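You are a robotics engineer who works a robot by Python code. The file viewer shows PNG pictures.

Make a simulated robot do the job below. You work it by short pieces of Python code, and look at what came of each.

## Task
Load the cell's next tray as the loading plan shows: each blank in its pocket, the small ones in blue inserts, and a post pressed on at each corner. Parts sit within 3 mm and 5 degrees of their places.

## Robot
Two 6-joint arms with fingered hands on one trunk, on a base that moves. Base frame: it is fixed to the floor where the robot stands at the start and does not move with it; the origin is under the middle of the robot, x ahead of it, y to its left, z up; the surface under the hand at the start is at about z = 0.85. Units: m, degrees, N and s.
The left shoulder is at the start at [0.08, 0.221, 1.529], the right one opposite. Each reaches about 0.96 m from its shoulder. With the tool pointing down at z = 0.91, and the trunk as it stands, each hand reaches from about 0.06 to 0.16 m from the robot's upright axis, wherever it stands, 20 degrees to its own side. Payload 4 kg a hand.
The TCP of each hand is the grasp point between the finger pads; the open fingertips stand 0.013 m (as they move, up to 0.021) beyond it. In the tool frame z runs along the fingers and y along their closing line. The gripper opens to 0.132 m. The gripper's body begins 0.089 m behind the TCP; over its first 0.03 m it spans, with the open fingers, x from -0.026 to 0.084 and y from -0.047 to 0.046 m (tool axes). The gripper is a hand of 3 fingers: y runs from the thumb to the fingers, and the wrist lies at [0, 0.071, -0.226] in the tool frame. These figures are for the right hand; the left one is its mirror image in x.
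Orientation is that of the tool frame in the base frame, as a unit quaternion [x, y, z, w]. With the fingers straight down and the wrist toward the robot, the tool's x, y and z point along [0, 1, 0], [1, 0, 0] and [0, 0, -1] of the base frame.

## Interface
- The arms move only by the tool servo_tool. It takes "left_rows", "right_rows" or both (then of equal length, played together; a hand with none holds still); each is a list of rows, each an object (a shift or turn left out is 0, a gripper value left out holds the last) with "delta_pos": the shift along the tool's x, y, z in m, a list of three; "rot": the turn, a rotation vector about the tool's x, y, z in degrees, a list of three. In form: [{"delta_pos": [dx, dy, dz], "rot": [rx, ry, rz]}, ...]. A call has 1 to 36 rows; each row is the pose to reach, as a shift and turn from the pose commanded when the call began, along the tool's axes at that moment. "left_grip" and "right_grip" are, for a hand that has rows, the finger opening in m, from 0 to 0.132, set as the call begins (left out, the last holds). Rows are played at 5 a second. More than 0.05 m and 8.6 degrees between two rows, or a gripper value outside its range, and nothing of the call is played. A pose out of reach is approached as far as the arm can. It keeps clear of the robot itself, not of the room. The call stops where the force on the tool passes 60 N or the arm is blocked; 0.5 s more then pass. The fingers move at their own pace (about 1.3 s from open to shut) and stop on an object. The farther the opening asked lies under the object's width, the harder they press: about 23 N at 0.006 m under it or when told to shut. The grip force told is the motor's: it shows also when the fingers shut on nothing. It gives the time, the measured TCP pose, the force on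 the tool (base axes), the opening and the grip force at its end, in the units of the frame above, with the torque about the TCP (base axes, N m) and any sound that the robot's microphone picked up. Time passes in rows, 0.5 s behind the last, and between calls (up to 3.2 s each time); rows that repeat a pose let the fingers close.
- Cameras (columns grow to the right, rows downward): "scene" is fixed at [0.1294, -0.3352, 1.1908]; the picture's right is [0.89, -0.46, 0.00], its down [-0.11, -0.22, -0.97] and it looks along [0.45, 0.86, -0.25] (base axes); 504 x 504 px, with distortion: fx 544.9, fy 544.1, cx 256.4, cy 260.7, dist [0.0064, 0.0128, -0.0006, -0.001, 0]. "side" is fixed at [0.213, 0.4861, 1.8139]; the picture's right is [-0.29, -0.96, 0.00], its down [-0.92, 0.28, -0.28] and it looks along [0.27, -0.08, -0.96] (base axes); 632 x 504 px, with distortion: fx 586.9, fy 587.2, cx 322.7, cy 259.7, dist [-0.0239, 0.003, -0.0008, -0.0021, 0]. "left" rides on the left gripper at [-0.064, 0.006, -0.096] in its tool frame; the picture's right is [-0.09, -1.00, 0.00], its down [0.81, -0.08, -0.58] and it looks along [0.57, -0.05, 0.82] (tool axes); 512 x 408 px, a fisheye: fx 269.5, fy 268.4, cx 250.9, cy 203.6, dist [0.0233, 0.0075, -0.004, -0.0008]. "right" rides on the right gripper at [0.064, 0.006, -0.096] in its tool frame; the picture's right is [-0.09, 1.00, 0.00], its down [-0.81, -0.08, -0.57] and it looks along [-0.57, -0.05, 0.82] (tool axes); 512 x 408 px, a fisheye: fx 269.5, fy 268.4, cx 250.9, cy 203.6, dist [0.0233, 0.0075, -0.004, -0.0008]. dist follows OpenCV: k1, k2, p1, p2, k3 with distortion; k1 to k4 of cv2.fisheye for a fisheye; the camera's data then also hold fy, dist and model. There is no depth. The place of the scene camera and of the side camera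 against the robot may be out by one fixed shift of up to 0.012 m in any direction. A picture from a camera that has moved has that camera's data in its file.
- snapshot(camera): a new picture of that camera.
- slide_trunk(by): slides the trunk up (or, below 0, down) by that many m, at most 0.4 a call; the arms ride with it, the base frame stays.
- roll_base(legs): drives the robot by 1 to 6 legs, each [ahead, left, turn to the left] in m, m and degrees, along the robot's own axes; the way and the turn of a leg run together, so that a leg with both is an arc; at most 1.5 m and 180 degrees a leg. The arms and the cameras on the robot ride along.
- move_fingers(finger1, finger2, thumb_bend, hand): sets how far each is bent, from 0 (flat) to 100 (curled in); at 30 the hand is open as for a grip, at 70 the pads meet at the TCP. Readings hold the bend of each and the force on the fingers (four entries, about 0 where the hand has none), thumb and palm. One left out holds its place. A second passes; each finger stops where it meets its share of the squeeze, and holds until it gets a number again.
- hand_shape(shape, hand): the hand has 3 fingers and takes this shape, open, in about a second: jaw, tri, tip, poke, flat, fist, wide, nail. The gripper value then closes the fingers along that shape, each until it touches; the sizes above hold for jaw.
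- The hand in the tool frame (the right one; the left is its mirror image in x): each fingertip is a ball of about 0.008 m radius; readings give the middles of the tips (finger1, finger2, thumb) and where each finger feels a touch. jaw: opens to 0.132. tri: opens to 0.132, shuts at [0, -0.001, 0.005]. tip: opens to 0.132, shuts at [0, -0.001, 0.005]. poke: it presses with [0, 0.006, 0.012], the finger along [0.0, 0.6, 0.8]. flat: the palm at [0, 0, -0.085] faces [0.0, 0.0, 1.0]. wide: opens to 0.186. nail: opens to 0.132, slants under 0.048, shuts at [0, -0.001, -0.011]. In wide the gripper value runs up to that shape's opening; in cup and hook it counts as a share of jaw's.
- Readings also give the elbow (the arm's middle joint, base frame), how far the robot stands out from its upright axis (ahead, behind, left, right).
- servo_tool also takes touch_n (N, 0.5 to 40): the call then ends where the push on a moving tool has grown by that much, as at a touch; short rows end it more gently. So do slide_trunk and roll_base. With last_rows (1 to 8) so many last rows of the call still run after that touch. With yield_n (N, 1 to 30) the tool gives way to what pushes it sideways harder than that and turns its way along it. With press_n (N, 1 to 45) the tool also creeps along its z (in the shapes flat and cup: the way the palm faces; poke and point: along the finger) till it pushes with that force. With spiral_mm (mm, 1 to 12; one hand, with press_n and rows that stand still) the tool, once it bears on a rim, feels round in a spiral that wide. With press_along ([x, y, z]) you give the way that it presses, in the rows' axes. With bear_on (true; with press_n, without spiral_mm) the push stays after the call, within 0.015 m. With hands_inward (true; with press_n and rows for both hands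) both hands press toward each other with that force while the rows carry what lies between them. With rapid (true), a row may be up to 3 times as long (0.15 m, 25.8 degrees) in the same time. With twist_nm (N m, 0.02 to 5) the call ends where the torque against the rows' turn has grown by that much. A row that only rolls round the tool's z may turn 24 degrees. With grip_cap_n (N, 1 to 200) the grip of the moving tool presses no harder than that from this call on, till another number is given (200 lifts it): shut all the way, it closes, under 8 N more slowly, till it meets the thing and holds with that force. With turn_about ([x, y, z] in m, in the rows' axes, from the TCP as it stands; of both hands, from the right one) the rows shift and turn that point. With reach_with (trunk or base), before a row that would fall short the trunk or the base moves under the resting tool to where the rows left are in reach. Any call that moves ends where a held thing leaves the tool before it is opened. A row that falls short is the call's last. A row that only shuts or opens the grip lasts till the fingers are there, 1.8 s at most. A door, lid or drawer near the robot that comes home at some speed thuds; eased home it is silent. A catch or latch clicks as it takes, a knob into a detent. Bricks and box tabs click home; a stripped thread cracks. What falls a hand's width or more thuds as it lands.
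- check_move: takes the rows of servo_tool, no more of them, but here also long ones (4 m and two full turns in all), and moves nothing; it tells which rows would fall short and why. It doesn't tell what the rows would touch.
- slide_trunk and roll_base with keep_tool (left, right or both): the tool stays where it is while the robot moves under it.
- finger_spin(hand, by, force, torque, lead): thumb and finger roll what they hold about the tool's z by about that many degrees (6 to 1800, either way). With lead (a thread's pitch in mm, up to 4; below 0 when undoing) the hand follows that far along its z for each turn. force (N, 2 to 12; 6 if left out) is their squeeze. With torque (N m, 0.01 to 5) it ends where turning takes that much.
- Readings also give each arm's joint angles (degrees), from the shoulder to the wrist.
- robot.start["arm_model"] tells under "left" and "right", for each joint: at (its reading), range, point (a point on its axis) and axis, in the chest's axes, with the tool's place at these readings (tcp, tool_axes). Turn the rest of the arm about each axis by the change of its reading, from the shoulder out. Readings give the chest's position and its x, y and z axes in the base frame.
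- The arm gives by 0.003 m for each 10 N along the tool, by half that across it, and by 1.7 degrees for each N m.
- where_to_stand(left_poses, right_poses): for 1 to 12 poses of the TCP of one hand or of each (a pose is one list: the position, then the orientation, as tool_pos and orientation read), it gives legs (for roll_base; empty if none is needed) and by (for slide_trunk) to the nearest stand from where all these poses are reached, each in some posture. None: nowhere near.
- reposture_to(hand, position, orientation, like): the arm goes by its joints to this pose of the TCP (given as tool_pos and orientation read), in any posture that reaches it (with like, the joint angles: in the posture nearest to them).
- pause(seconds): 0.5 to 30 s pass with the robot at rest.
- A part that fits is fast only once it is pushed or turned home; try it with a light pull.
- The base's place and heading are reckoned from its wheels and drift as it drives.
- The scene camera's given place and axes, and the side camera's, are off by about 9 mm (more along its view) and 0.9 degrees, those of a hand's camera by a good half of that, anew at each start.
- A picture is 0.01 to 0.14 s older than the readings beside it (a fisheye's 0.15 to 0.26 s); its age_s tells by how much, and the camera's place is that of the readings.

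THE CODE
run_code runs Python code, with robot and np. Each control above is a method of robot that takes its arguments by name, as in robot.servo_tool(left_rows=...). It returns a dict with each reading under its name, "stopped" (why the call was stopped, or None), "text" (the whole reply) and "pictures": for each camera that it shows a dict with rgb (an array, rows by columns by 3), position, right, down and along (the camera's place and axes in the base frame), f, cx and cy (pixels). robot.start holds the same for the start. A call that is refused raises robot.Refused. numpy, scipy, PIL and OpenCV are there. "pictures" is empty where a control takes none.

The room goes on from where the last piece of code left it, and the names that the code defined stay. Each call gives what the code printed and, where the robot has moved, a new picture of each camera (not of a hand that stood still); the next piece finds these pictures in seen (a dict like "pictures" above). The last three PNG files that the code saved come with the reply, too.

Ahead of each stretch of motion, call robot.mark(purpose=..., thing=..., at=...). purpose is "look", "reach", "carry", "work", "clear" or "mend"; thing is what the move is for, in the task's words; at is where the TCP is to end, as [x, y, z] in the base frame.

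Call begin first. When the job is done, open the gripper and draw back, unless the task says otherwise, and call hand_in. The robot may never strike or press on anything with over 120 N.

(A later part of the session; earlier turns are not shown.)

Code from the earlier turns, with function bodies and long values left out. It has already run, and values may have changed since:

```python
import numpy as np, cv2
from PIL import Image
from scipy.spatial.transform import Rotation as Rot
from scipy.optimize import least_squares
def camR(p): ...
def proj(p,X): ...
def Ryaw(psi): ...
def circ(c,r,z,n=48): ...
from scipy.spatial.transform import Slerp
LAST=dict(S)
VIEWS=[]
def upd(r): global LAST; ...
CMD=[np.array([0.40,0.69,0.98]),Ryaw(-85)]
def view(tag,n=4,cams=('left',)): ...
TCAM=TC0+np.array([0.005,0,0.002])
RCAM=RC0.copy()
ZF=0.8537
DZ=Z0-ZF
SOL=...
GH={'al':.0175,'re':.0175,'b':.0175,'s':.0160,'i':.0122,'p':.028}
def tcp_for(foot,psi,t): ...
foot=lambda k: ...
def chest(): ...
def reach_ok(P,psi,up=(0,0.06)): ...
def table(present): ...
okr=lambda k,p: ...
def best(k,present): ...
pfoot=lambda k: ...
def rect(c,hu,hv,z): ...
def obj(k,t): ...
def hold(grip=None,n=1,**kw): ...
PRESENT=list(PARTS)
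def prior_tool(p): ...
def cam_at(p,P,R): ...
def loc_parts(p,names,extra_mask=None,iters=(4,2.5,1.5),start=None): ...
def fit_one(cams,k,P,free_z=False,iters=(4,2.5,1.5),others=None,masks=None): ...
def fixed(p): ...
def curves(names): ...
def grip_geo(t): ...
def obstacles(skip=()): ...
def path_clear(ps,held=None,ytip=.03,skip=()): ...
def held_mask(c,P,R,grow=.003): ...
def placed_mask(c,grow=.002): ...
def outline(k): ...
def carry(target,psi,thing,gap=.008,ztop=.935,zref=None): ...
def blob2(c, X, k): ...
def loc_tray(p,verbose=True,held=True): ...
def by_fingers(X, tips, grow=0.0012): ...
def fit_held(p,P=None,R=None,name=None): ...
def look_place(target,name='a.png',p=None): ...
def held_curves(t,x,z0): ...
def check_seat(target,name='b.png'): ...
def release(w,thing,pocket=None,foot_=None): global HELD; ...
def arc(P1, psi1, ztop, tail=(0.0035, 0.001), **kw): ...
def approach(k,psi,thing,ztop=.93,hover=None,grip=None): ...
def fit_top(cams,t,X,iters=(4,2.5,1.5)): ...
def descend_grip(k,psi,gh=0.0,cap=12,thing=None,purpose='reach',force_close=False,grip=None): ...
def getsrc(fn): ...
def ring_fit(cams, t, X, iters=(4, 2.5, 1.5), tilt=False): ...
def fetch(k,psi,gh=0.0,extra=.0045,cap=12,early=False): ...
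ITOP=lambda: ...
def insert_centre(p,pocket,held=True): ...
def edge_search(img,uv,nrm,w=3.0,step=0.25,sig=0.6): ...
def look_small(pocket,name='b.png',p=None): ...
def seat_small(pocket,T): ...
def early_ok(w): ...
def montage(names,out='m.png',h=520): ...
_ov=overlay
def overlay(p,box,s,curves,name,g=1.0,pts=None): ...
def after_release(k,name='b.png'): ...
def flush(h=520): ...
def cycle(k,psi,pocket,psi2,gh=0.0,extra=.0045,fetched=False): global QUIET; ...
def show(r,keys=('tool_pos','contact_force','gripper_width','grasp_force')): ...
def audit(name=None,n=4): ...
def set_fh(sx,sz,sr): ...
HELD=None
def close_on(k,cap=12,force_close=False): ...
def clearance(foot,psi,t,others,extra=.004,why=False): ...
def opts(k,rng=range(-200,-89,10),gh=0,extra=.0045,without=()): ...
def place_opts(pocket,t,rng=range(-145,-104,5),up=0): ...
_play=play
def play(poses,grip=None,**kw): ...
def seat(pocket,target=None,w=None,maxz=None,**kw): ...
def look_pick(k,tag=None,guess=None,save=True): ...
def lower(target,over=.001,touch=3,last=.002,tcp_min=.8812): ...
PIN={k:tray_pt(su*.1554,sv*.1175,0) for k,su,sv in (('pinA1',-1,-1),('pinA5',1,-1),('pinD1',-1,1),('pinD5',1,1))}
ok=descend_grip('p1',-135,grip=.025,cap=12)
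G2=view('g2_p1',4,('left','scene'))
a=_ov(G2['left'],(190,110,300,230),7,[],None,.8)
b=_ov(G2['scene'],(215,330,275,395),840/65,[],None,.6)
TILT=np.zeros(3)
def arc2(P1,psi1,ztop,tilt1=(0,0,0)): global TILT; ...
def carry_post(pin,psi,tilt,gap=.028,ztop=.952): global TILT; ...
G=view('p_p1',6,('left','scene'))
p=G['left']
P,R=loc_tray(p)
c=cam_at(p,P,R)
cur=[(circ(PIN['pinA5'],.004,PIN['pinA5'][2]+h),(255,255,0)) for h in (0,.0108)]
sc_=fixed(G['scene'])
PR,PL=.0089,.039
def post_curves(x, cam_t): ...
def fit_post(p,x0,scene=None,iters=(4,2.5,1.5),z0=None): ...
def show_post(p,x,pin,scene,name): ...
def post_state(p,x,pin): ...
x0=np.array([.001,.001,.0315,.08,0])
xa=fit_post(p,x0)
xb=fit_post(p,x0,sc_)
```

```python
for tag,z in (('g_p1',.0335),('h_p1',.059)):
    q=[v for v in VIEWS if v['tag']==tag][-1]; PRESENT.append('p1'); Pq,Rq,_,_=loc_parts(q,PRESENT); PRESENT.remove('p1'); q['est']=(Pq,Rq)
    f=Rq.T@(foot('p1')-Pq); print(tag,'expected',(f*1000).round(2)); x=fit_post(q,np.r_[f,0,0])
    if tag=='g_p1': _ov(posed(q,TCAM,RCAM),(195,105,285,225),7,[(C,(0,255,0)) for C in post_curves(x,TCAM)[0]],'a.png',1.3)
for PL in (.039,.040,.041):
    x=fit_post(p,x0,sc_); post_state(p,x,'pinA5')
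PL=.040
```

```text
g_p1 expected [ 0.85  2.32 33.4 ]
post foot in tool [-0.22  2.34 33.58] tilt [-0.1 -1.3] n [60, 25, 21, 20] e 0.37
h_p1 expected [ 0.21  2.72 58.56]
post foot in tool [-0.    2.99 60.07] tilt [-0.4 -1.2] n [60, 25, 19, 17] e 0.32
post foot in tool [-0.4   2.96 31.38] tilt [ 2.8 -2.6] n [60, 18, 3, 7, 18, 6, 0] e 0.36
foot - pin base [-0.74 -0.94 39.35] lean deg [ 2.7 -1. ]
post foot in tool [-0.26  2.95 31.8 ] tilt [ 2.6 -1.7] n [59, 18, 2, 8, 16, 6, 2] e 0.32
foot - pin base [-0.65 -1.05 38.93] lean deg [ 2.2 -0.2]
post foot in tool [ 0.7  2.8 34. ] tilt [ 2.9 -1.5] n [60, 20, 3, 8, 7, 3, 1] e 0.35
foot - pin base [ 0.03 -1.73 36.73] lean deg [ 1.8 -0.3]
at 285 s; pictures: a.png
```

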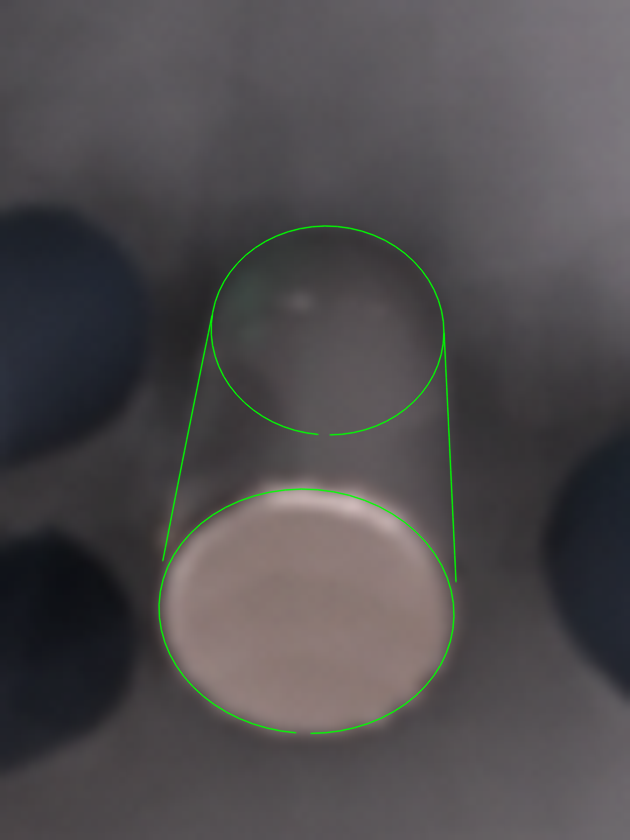

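```python
def lower_post(p,x,pin,psi,bias=(0,.0003),depth=.001,touch=4):
    global TILT
    P,R=p['est']; dR=R@CMD[1].T      # what the tool has over its command
    tilt=np.array([-x[3],-x[4],0]); R1=Ryaw(psi)@rv(tilt); Rc=dR.T@R1
    F=P+R@x[:3]; CMD[0]=P.copy(); h=F[2]-PIN[pin][2]; hs=[]; z=h
    while z>-depth+1e-6:
        st=.002 if not hs else (.004 if z>.0185 else .002); z=max(z-st,-depth); hs.append(z)
    sl_=Slerp([0,1],Rot.from_matrix([CMD[1],Rc])); ps=[]
    for i,z in enumerate(hs):
        f=min(1,(i+1)/2); Ri=sl_(f).as_matrix(); Fi=np.r_[F[:2]+(PIN[pin][:2]+bias-F[:2])*f,PIN[pin][2]+z]
        ps.append((Fi-dR@Ri@x[:3],Ri))
    robot.mark(purpose='carry',thing='stacking post onto the corner pin',at=ps[-1][0].tolist())
    r=_play(ps,touch_n=touch); TILT=tilt; print(r['left_moment'],r['left_finger forces'],'rows',len(ps),'heights',np.round(np.array(hs)*1000,0)); return r
def check_post(x,pin,name='a.png',scene=True):
    G=view('s_'+HELD['k'],4,('left','scene')); q=G['left']; P,R=loc_tray(q); s=fixed(G['scene'])
    x=fit_post(q,x,None); F,ax=post_state(q,x,pin); show_post(q,x,pin,s,name); CMD[0]=P.copy(); return q,x,F
xp=np.array([.0001,.00295,.0318,np.radians(2.7),np.radians(-1.2)]); HELD['rel']=xp[:3]-[0,0,DZ]
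r=lower_post(p,xp,'pinA5',-135)
q,x,F=check_post(xp,'pinA5')
```

```text
t 287.9  psi -135.2 [0.387, 0.4564, 0.8992] [1.1, -0.8, 2.0] 0.0088 11.8
[-0.02, 0.0, 0.04] [4.9, 8.1, 0.0, 0.0, 11.6, 0.0] rows 15 heights [37. 33. 29. 25. 21. 17. 15. 13. 11.  9.  7.  5.  3.  1. -1.]
tray loc-cmd [-0.  -0.7  1.1] loc-prior [ 0.4 -0.1  0.3] [ 0. -0. -0.] rms 0.08 ['B5']
post foot in tool [ 1.66  3.   31.72] tilt [2.4 1.6] n [60, 14, 2, 7] e 0.47
foot - pin base [ 1.07 -1.5   0.23] lean deg [-1.8  2.1]
at 288 s; pictures: scene, left, side, a.png
```

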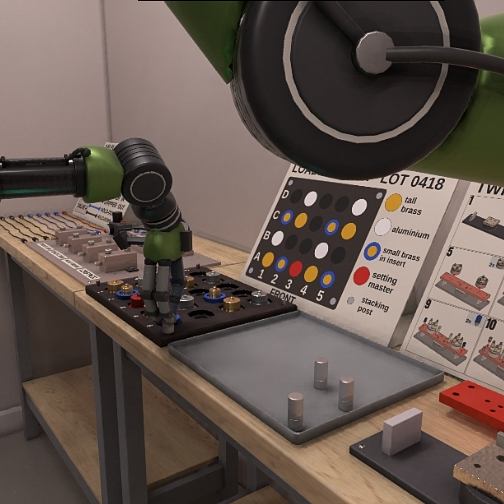

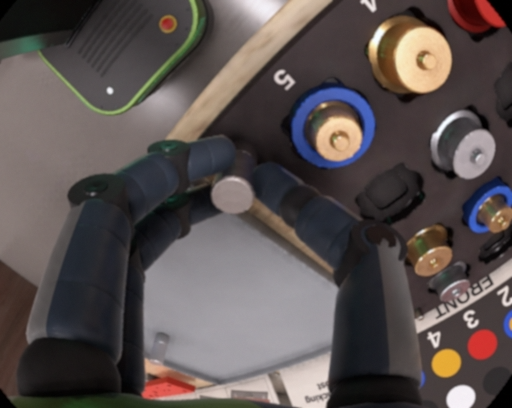

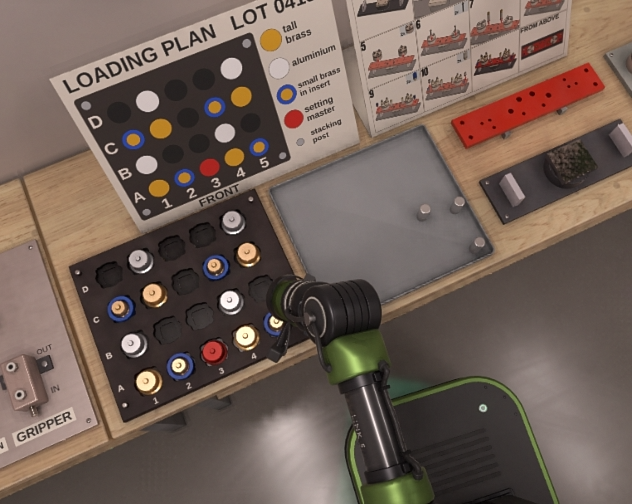

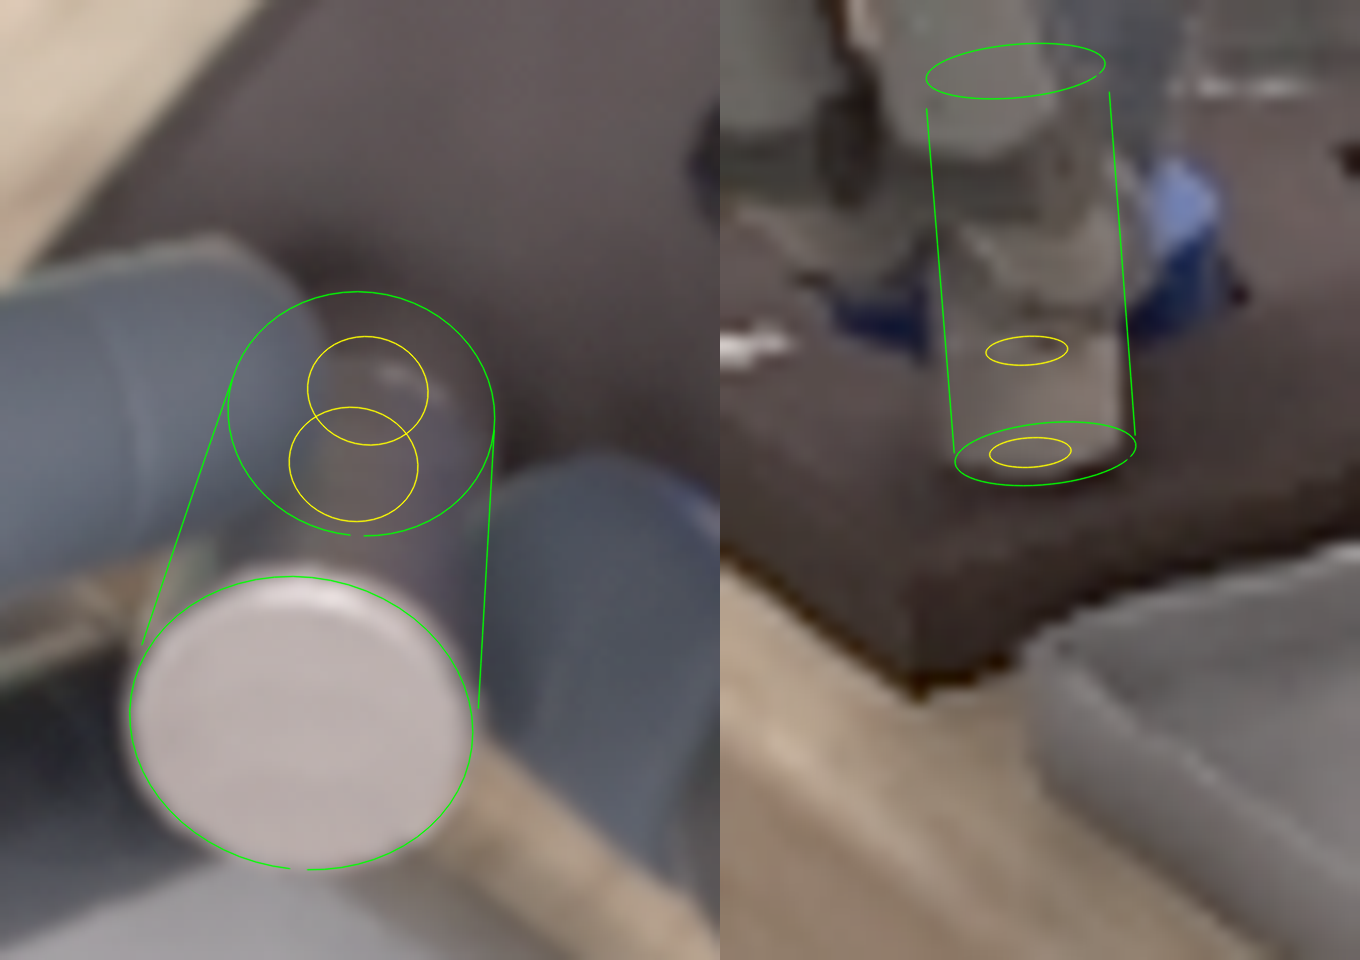

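```python
def sounds(r): return [l for l in r['text'].split('\n') if not l.startswith(('left_','right_','time','trunk','robot x','stands','chest','left joints','right joints'))]
def press_post(F=20,n=6,cap=25):
    robot.mark(purpose='work',thing='press the stacking post home',at=CMD[0].tolist())
    al=(CMD[1].T@[0,0,-1.]).tolist(); z=LAST['left_tool_pos'][2]
    r=upd(robot.servo_tool(left_rows=[{'delta_pos':[0,0,0],'rot':[0,0,0]}]*n,press_n=F,press_along=al,grip_cap_n=cap))
    print('t',r['time'],r['stopped'],'dz %.1f mm'%((r['left_tool_pos'][2]-z)*1000),r['left_tool_pos'],r['left_contact_force'],r['left_moment'],r['left_gripper_width'],r['left_grasp_force'],sounds(r)); return r
r=press_post()
q,x,F=check_post(xp,'pinA5')
```

```text
t 289.3 None dz -3.2 mm [0.3894, 0.4561, 0.896] [1.2, -0.1, 19.3] [-0.07, 0.11, 0.06] 0.0106 23.3 ['heard: snap']
tray loc-cmd [ 1.3 -0.2 -3.6] loc-prior [-0.  -0.4 -0.1] [-0.  0. -0.] rms 0.06 ['B5']
post foot in tool [-0.47  3.86 29.06] tilt [ 2.3 -1.9] n [60, 13, 4, 8] e 0.46
foot - pin base [ 0.45 -0.68 -0.76] lean deg [ 0.5 -0.3]
at 289 s; pictures: scene, left, side, a.png
```

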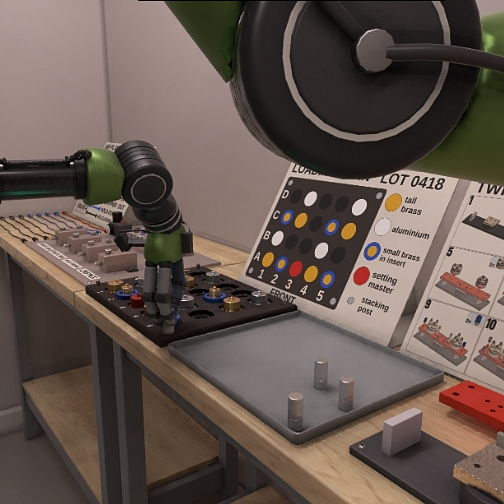

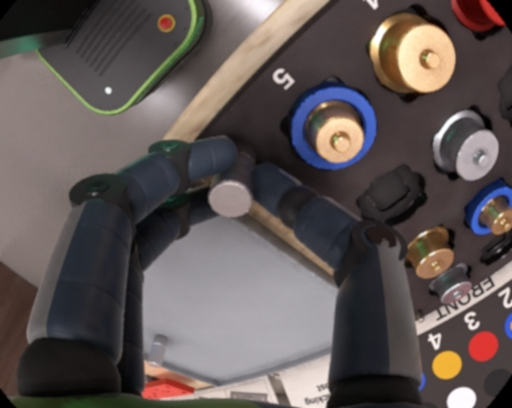

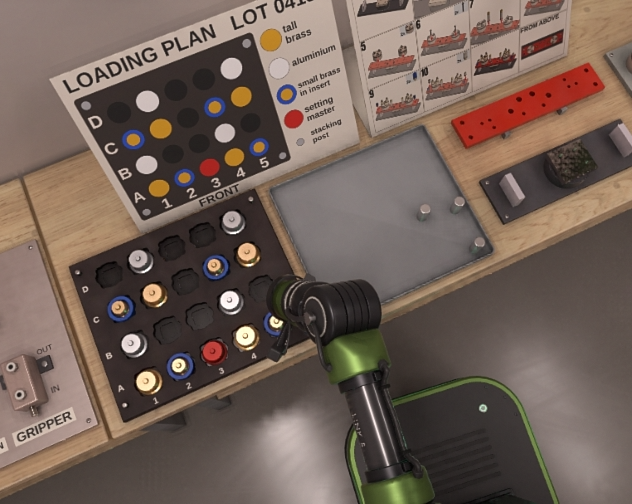

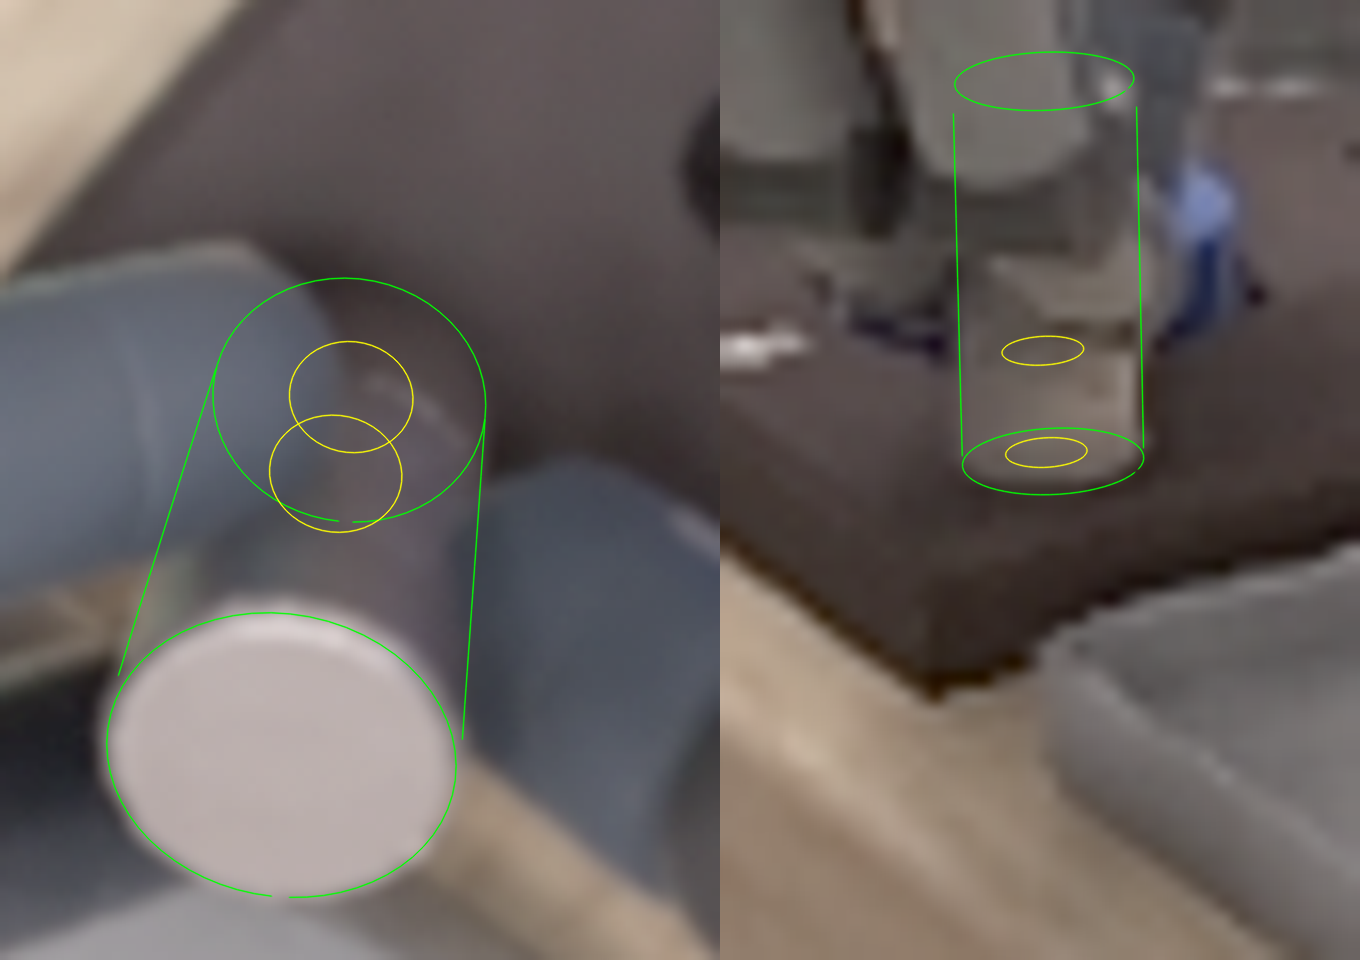

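```python
import inspect
def pull_post(F=4,zs=(.0007,.0014,.0021,.0028,.0035)):
    robot.mark(purpose='work',thing='light pull to check the stacking post',at=(CMD[0]+[0,0,.002]).tolist())
    up=CMD[1].T@[0,0,1.]; z=LAST['left_tool_pos'][2]
    r=upd(robot.servo_tool(left_rows=[{'delta_pos':(up*d).tolist(),'rot':[0,0,0]} for d in zs],touch_n=F))
    print('t',r['time'],r['stopped'],'dz %.1f mm'%((r['left_tool_pos'][2]-z)*1000),r['left_tool_pos'],r['left_contact_force'],r.get('left_mean force'),r['left_gripper_width'],r['left_grasp_force'],sounds(r)); return r
r=pull_post()
x=np.array([.0001,.003,.0318,np.radians(2.7),np.radians(-1.2)])
q,x,F=check_post(x,'pinA5')
```

```text
t 290.7 None dz 0.4 mm [0.3893, 0.4561, 0.8964] [2.6, 0.8, 11.4] None 0.0105 23.3 []
tray loc-cmd [0.  0.1 0.4] loc-prior [ 0.  -0.3  0. ] [-0. -0. -0.] rms 0.05 ['B5']
post foot in tool [ 1.87  3.54 30.46] tilt [3.1 0.4] n [60, 15, 3, 5] e 0.37
foot - pin base [ 2.24 -2.13 -1.67] lean deg [-1.5  0.8]
at 291 s; pictures: scene, side, a.png
```

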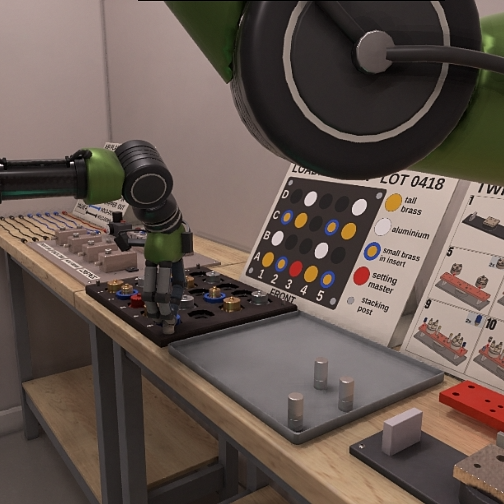

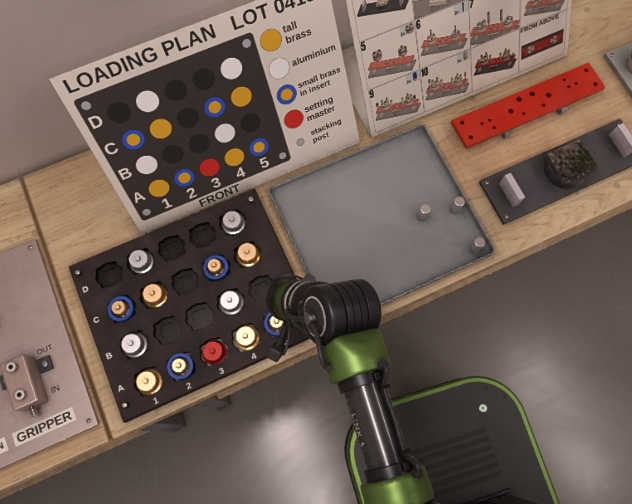

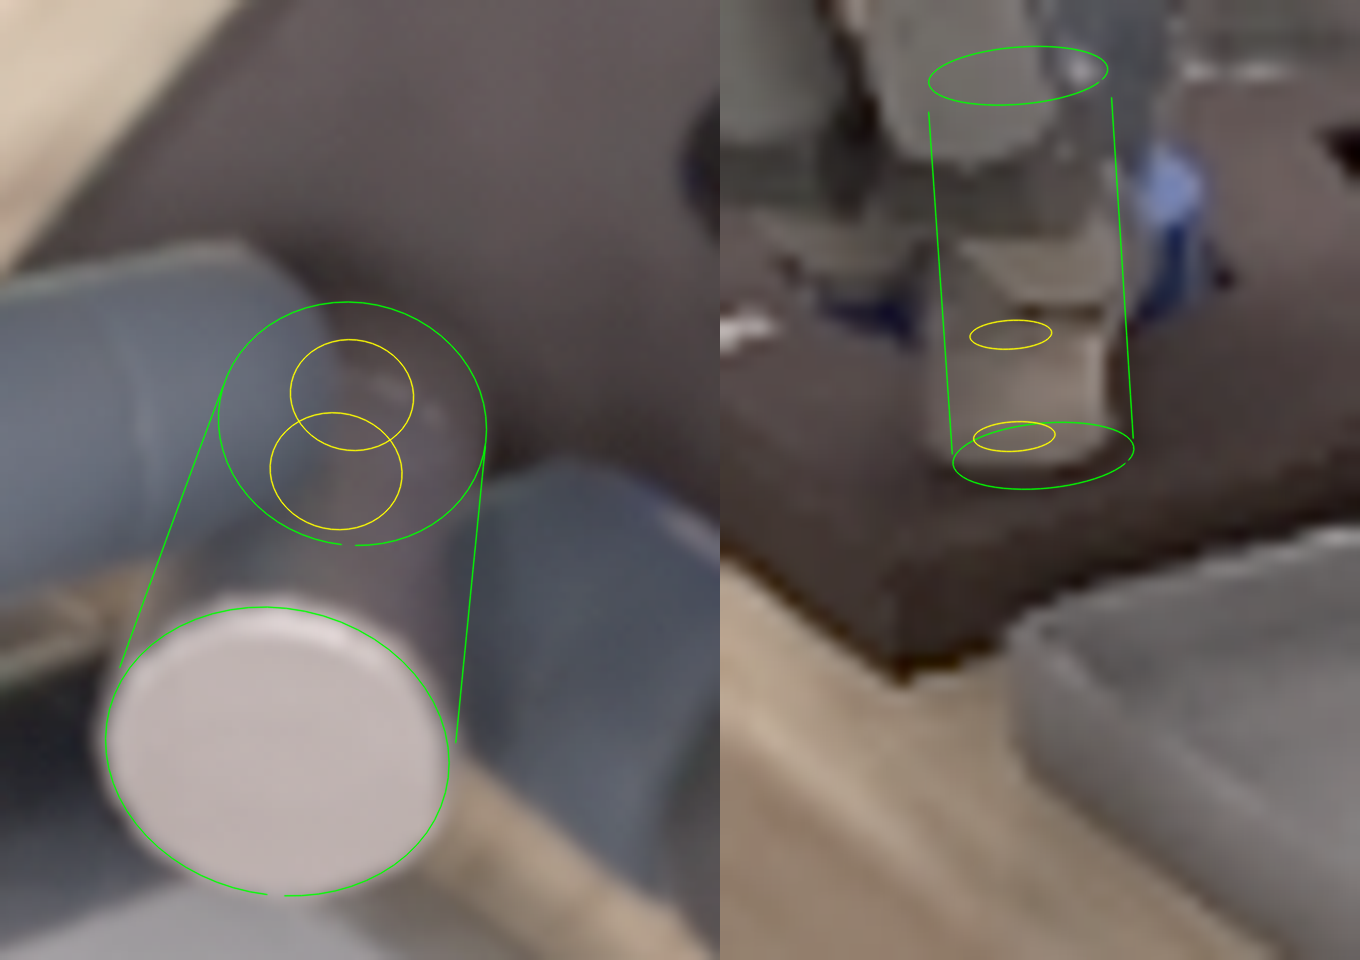

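```python
r=pull_post(4,(.0017,.0034,.0050,.0060,.0066,.0066,.0066))
```

```text
t 292.0 stopped in row 4 (left hand): the force on the tool changed by as much as was asked; the commanded pose now lies on the row's line, as far along as the tool got dz 0.7 mm [0.388, 0.4573, 0.8971] [2.3, -1.1, -0.7] None 0.0093 22.5 ["stopped in row 4 (left hand): the force on the tool changed by as much as was asked; the commanded pose now lies on the row's line, as far along as the tool got"]
at 292 s; pictures: scene, side
```

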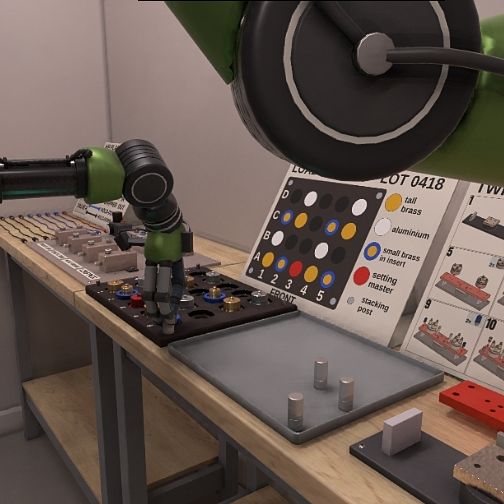

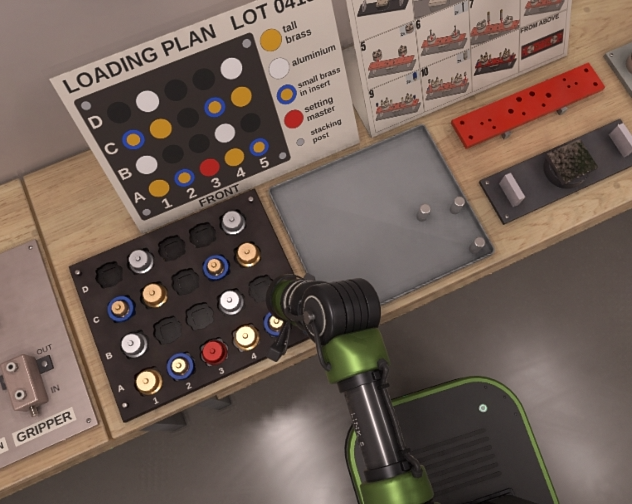

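```python
r=pull_post(4,(.0007,.0014,.002,.0025))
print(r['left_fingertips'],r['left_finger forces'],r['left_moment'])
q,x,F=check_post(np.array([.0001,.003,.0318,np.radians(2.7),np.radians(-1.2)]),'pinA5')
```

```text
t 293.5 stopped in row 4 (left hand): the force on the tool changed by as much as was asked; the commanded pose now lies on the row's line, as far along as the tool got dz 0.2 mm [0.3878, 0.4572, 0.8973] [3.8, -1.8, -2.1] None 0.0091 22.8 ["stopped in row 4 (left hand): the force on the tool changed by as much as was asked; the commanded pose now lies on the row's line, as far along as the tool got"]
[[-0.0118, 0.0117, 0.0048], [0.0122, 0.0123, 0.0054], [-0.0007, -0.0105, 0.0022]] [12.5, 15.2, 0.0, 0.0, 22.3, 0.0] [-0.02, 0.0, 0.04]
tray loc-cmd [-0.9 -0.1  1.3] loc-prior [ 0.5 -0.9  0.4] [-0.   -0.   -0.01] rms 0.17 ['B5']
post foot in tool [-0.08  3.56 29.65] tilt [ 2.6 -0.4] n [60, 12, 4, 9] e 0.29
foot - pin base [-0.1  -0.74  0.43] lean deg [-0.4  0.5]
at 293 s; pictures: scene, side, a.png
```

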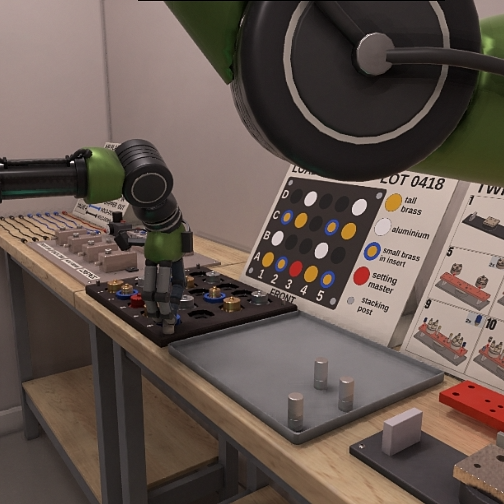

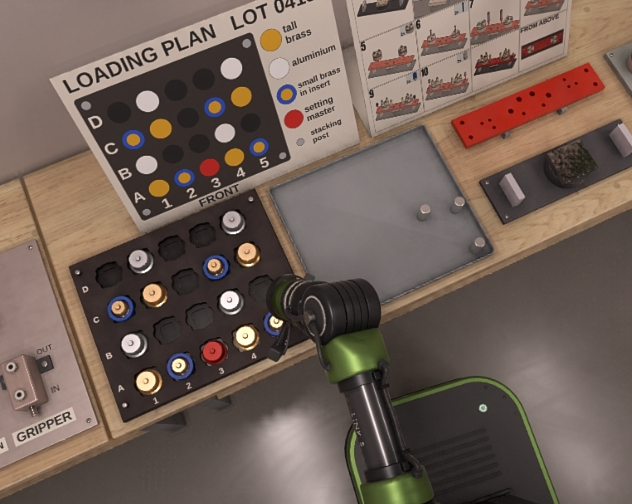

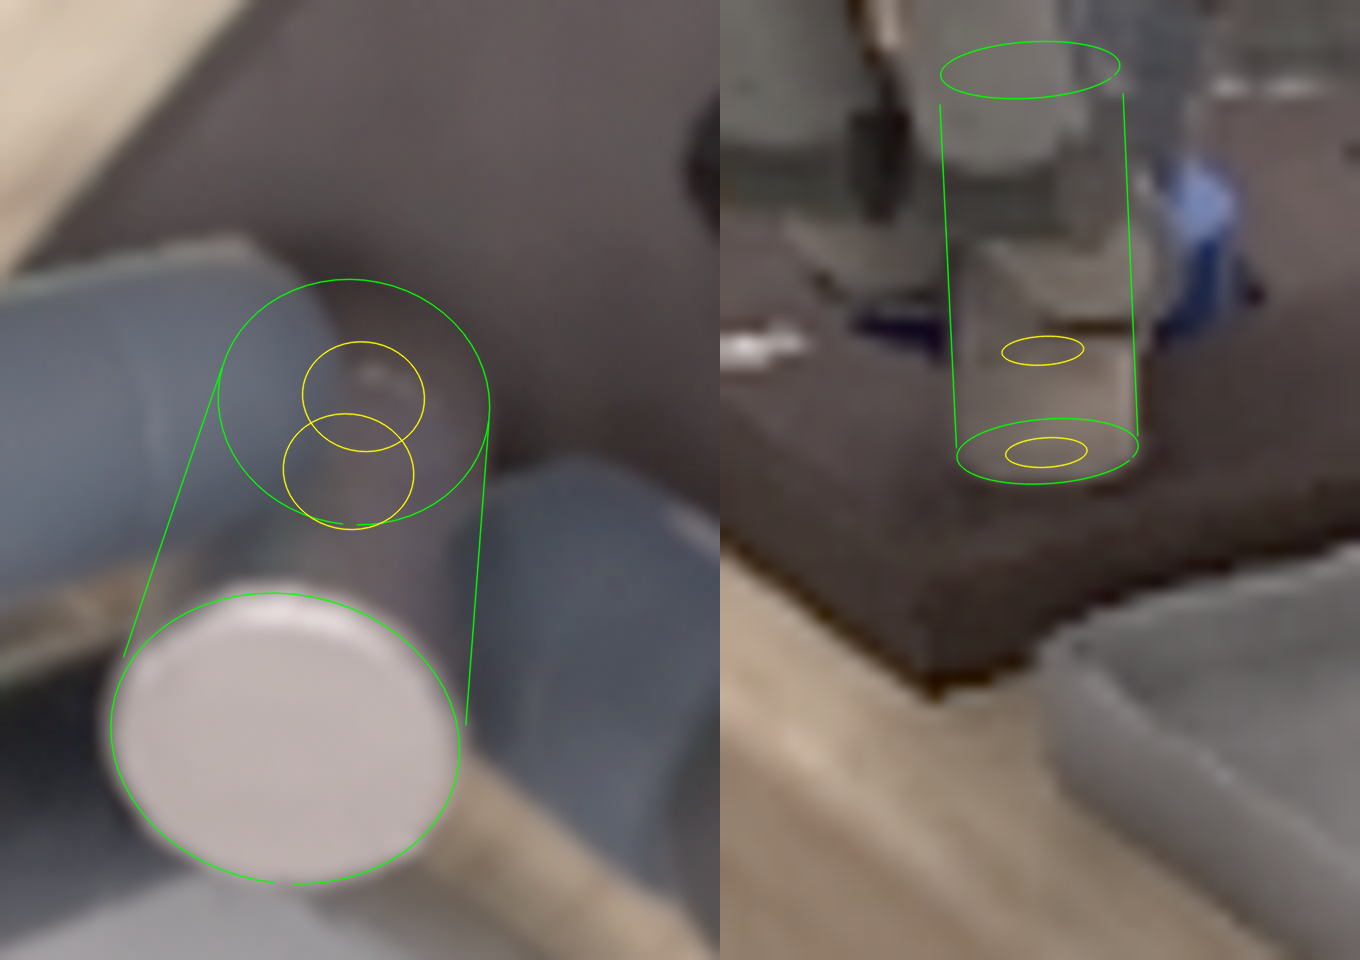

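```python
G=view('brd',2,('scene','side')); a,b=fixed(G['scene']),fixed(G['side'])
def tri_(ua,ub):
    s=least_squares(lambda X:np.r_[proj(a,X[None])[0]-ua,proj(b,X[None])[0]-ub],np.array([.65,.6,.95])); return s.x,np.abs(s.fun).max()
pts=[tri_(np.array(u,float),np.array(v,float)) for u,v in [((290,182),(86,105)),((386,192),(247,43)),((249,270),(146,212)),((327,303),(283,156))]]
for p_ in pts: print(p_)
X=np.array([p_[0] for p_ in pts]); cB=X.mean(0); nB=np.linalg.svd(X-cB)[2][2]; nB*=np.sign(nB[2]); print('normal',nB)
for pin in ['pinD1','pinD5']:
    print(pin,[round(float((PIN[pin]+[0,0,h]-cB)@nB),3) for h in (0,.015,.03,.06,.1,.15)])
for k in ['p2','p3','p4']: opts(k,range(-170,-109,10))
```

```text
(array([0.7423, 0.6739, 1.0699]), np.float64(0.16474215890093546))
(array([0.7823, 0.4237, 1.0701]), np.float64(3.881846300833047))
(array([0.6385, 0.661 , 0.8898]), np.float64(0.6401188553205088))
(array([0.6704, 0.4146, 0.8869]), np.float64(2.6236270228122294))
normal [-0.8497 -0.1257  0.512 ]
pinD1 [0.027, 0.034, 0.042, 0.057, 0.078, 0.103]
pinD5 [0.027, 0.035, 0.043, 0.058, 0.079, 0.104]
p2 -170:30/62/r37 -160:25/59/r43 -150:20/56/r38 -140:16/53/r32 -130:12/51/r26 -120:10/49/r20 -110:9/48/r14
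p3 -170:26/11/r44 -160:24/9/r41 -150:25/9/r35 -140:26/9/r29 -130:20/8/r24 -120:15/8/r18 -110:10/8/r13
p4 -170:21/8/r41 -160:23/8/r35 -150:27/8/r29 -140:30/8/r23 -130:30/8/r17 -120:30/8/r11 -110:30/8/r5
at 293 s; pictures: none, as the robot has not moved
```

```python
def approach_post(k,psi,ztop=.945,grip=None):
    global TILT
    Pg=tcp_for(foot(k),psi,'p'); top=ZF+max(h for r,h in SOL['p'])
    P1=np.r_[Pg[:2],top+.0125+.007]
    ps=arc2(P1,psi,ztop,(0,0,0)); cl=path_clear(ps,None,(grip or LAST['left_gripper_width'])/2+.008); print('rows',len(ps),'clear',(cl*1000).round(0))
    return ps,cl,Pg
def go_post(k,psi,ztop=.945,grip=None):
    global TILT
    ps,cl,Pg=approach_post(k,psi,ztop,grip); assert cl[1:].min()>.002
    robot.mark(purpose='reach',thing='stacking post',at=Pg.tolist())
    r=play(ps,grip); TILT=np.zeros(3); return r
r=release(.028,'stacking post','pinA5',PIN['pinA5'])
print(r['left_contact_force'],r['left_fingertips'],r['left_finger forces'])
q=view('rel_p1',3)['left']; P,R=loc_tray(q); CMD[0]=.5*(CMD[0]+P)
ps,cl,Pg=approach_post('p2',-140); print([np.round(p_[0],3).tolist() for p_ in ps])
```

```text
t 295.5  psi -135.2 [0.388, 0.4571, 0.8974] [0.5, 0.6, -0.4] 0.028 0.0
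[0.5, 0.6, -0.4] [[-0.0121, 0.0222, 0.0044], [0.0115, 0.023, 0.0053], [0.0, -0.0231, 0.0042]] [0.0, 0.0, 0.0, 0.0, 0.0, 0.0]
tray loc-cmd [ 0.3 -0.   0.2] loc-prior [ 0.6 -0.8  0.4] [ 0.   -0.01 -0.01] rms 0.24 ['B5']
rows 16 clear [  5.   5.   8.  16.  30.  52.  81. 102.  74.  52.  39.  30.  22.  16.  14.  13.]
[[0.388, 0.456, 0.907], [0.388, 0.456, 0.918], [0.391, 0.452, 0.93], [0.398, 0.436, 0.94], [0.412, 0.41, 0.945], [0.427, 0.381, 0.945], [0.442, 0.351, 0.945], [0.457, 0.321, 0.945], [0.473, 0.291, 0.945], [0.487, 0.263, 0.945], [0.5, 0.238, 0.942], [0.509, 0.22, 0.934], [0.513, 0.213, 0.924], [0.514, 0.211, 0.916], [0.514, 0.211, 0.913], [0.514, 0.211, 0.912]]
at 296 s; pictures: scene, left, side
```

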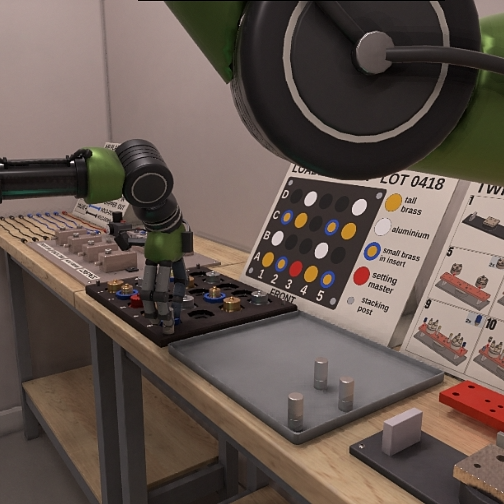

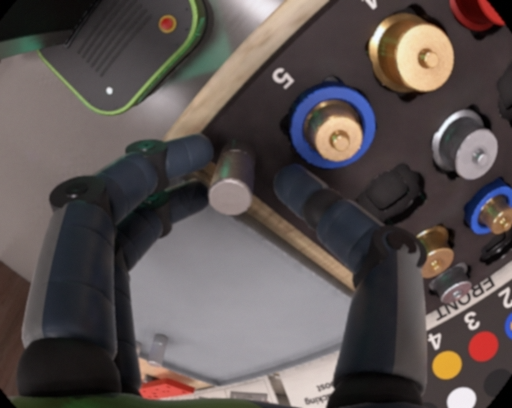

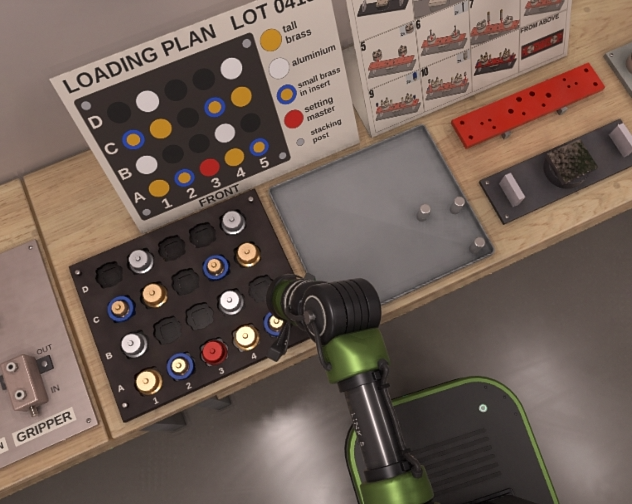

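```python
r=go_post('p2',-140)
print(look_pick('p2'))
audit()
```

```text
rows 16 clear [  5.   5.   8.  16.  30.  52.  81. 102.  74.  52.  39.  30.  22.  16.  14.  13.]
t 299.0  psi -139.8 [0.5113, 0.2115, 0.9122] [0.1, -0.2, 0.0] 0.028 0.1
loc-cmd [-2.6  2.6  1. ] loc-prior [-0.2  3.1  0.8] n 115 e 0.34 | p2 shift [-0.  0.  0.] n 60 e 0.29
(array([-0.,  0.,  0.]), 60, np.float64(0.29239857781809375))
AUDIT al1@B4 [0.4, -0.2, -0.5] | i4@C1 [-0.8, -0.4, 0.5] | al4@D5 [-0.7, -0.3, -0.0] | i2@C4 [-0.7, -0.0, 0.2] | s3@C1 [-1.4, -0.7, -1.7] | red@A3 [-0.8, -0.6, -1.0] | al3@B1 [0.4, 1.8, -0.7] | b1@A1 [-1.1, -0.0, -0.7] | s1@C4 [-0.5, 0.4, -1.7] | al2@D2 [0.3, -0.6, 0.2] | i1@A5 [-0.2, 0.6, 0.2] | s4@A5 [-0.9, 0.1, 0.5] | b4@C2 [-0.1, -1.8, -0.2] | i3@A2 [-0.5, 0.2, 0.5] | s2@A2 [-0.6, -0.5, -1.7] | b2@A4 [-0.1, -1.2, -0.7] | b3@C5 [0.3, -1.5, -0.5] | p1@p1 [0.1, -0.0, -0.3]
at 299 s; pictures: scene, left, side, a.png
```

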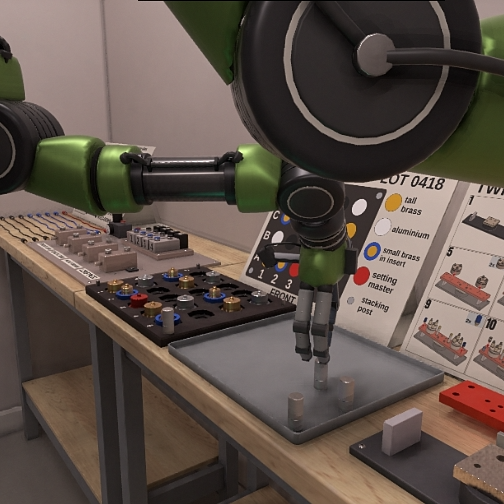

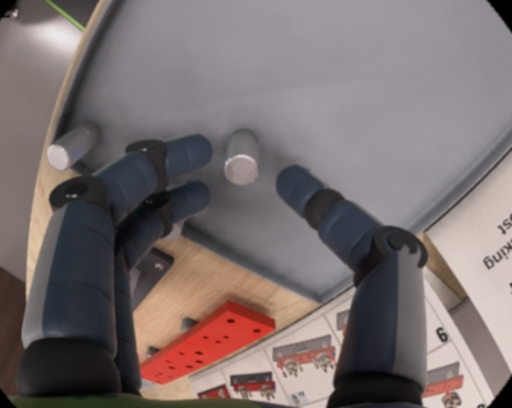

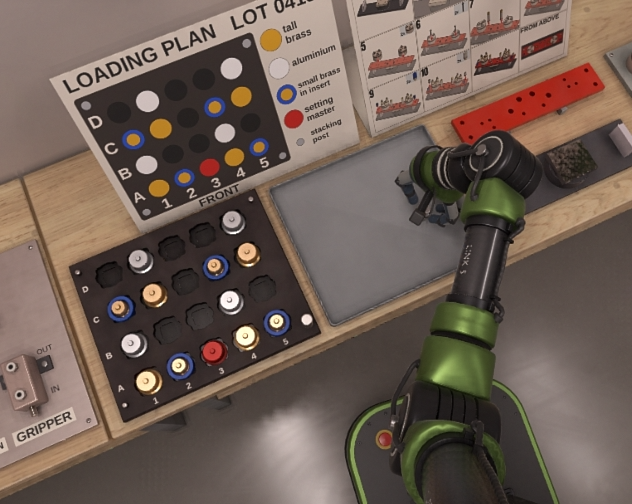

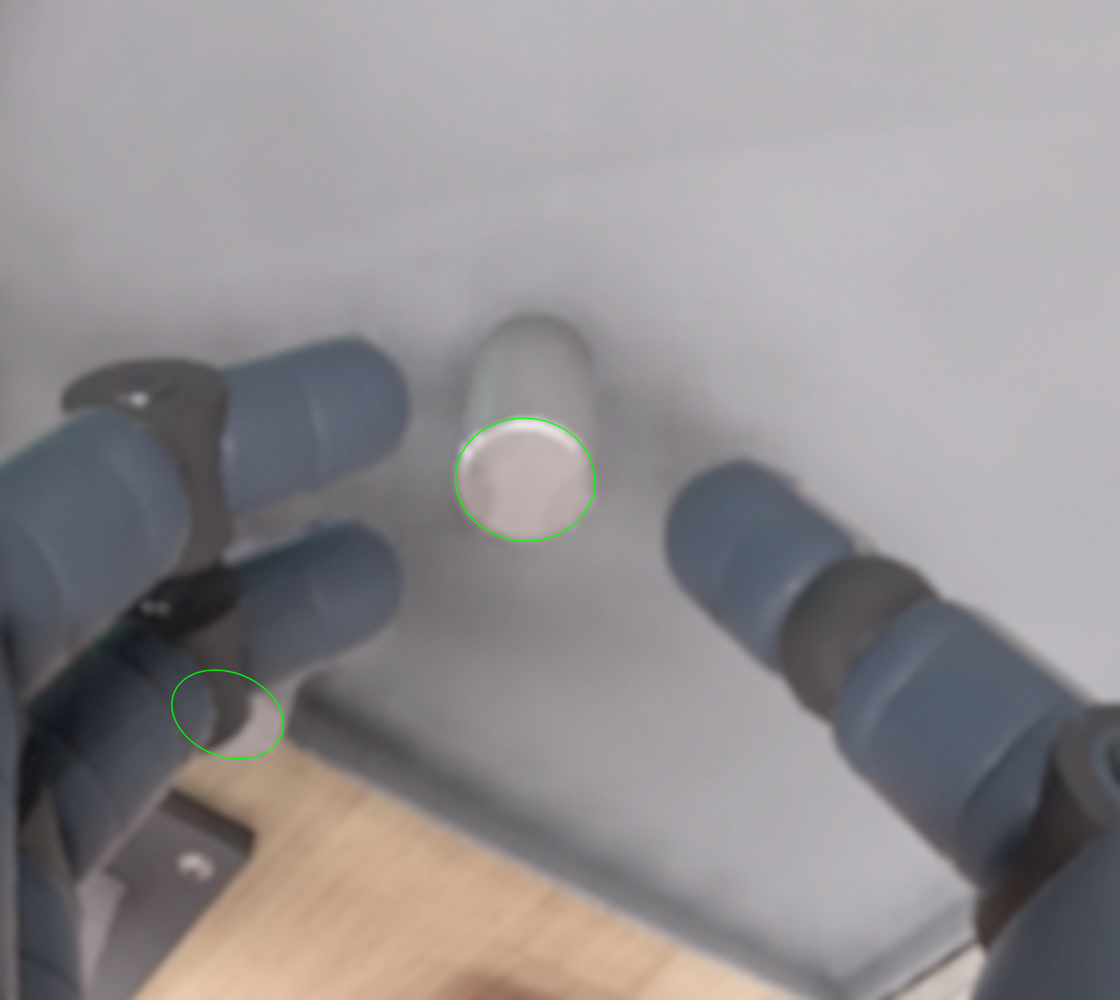

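```python
ok=descend_grip('p2',-140,grip=.026,cap=12); print(ok,HELD)
```

```text
t 300.7  psi -139.8 [0.5138, 0.2094, 0.8854] [-1.0, 0.9, -0.4] 0.0258 0.2
at grip: loc-cmd [ 0.3 -0.6  0.1] part in tool [-0.5  2.  29.1] n 60 e 0.47
t 302.2  psi -139.9 [0.5138, 0.2093, 0.8854] [0.1, -0.3, 0.0] 0.01 8.9
tips [[-0.0115, 0.0135, 0.0057], [0.0123, 0.0129, 0.0046], [-0.0001, -0.0122, 0.0036]]
True {'k': 'p2', 'rel': array([0.0002, 0.0022, 0.0283]), 'P': array([0.5138, 0.2109, 0.8858])}
at 302 s; pictures: scene, left, side, a.png
```

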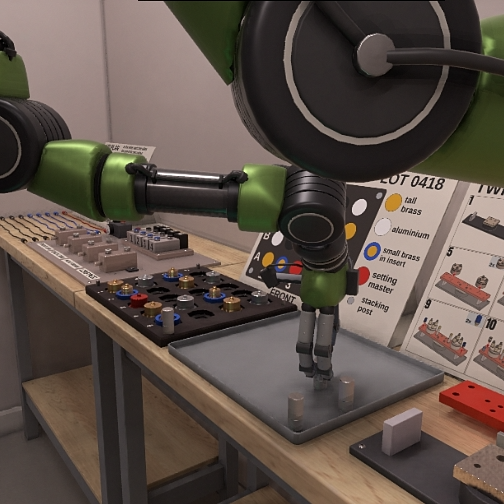

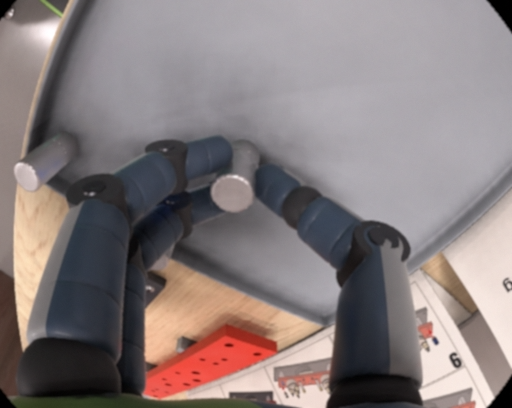

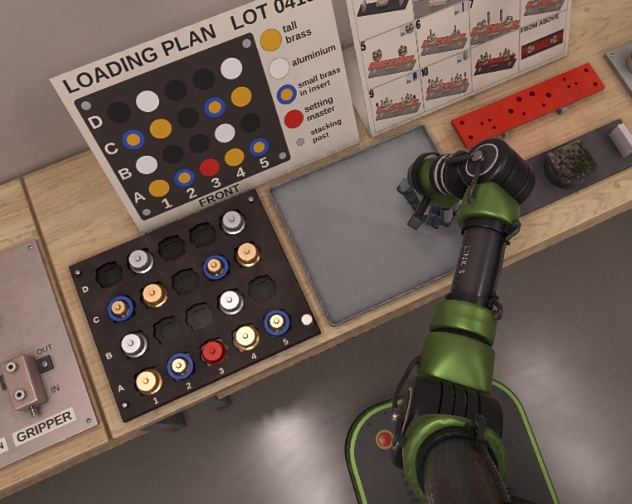

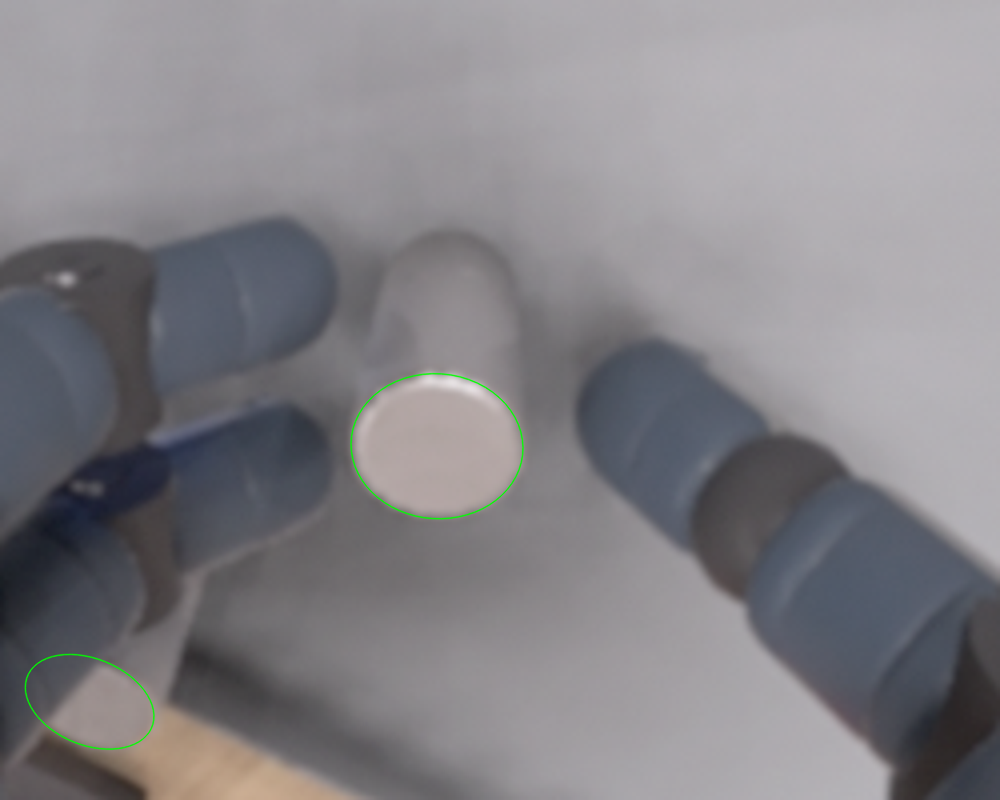

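```python
HELD['rel']=np.array([.0003,.003,.0287])
r=carry_post('pinD1',-115,np.radians([-3,0,0]),ztop=.955)
G=view('p_D1',6,('left','scene')); p=G['left']; loc_tray(p); sc_=fixed(G['scene'])
x=fit_post(p,np.array([.0005,.0025,.0315,.05,0]),sc_); post_state(p,x,'pinD1'); show_post(p,x,'pinD1',sc_,'a.png')
```

```text
rows 27 clear [ 17.  21.  26.  33.  42.  52.  73. 103. 130. 130.  96.  62.  40.  36.  34.  29.  29.  34.  36.  36.  36.  36.  40.  39.  31.  29.  28.]
t 308.8  psi -115.1 [0.5756, 0.7971, 0.9378] [0.5, -0.6, -1.4] 0.0093 11.9
tray loc-cmd [-0.4 -1.1  0.1] loc-prior [-1.2  0.3  1.4] [-0.01  0.02 -0.01] rms 0.29 ['B2', 'LC', 'LD']
post foot in tool [-0.39  2.16 30.89] tilt [2.7 0.1] n [55, 19, 2, 12, 18, 9, 9] e 0.25
foot - pin base [-0.9  -0.15 39.97] lean deg [0.3 0.4]
at 309 s; pictures: scene, left, side, a.png
```

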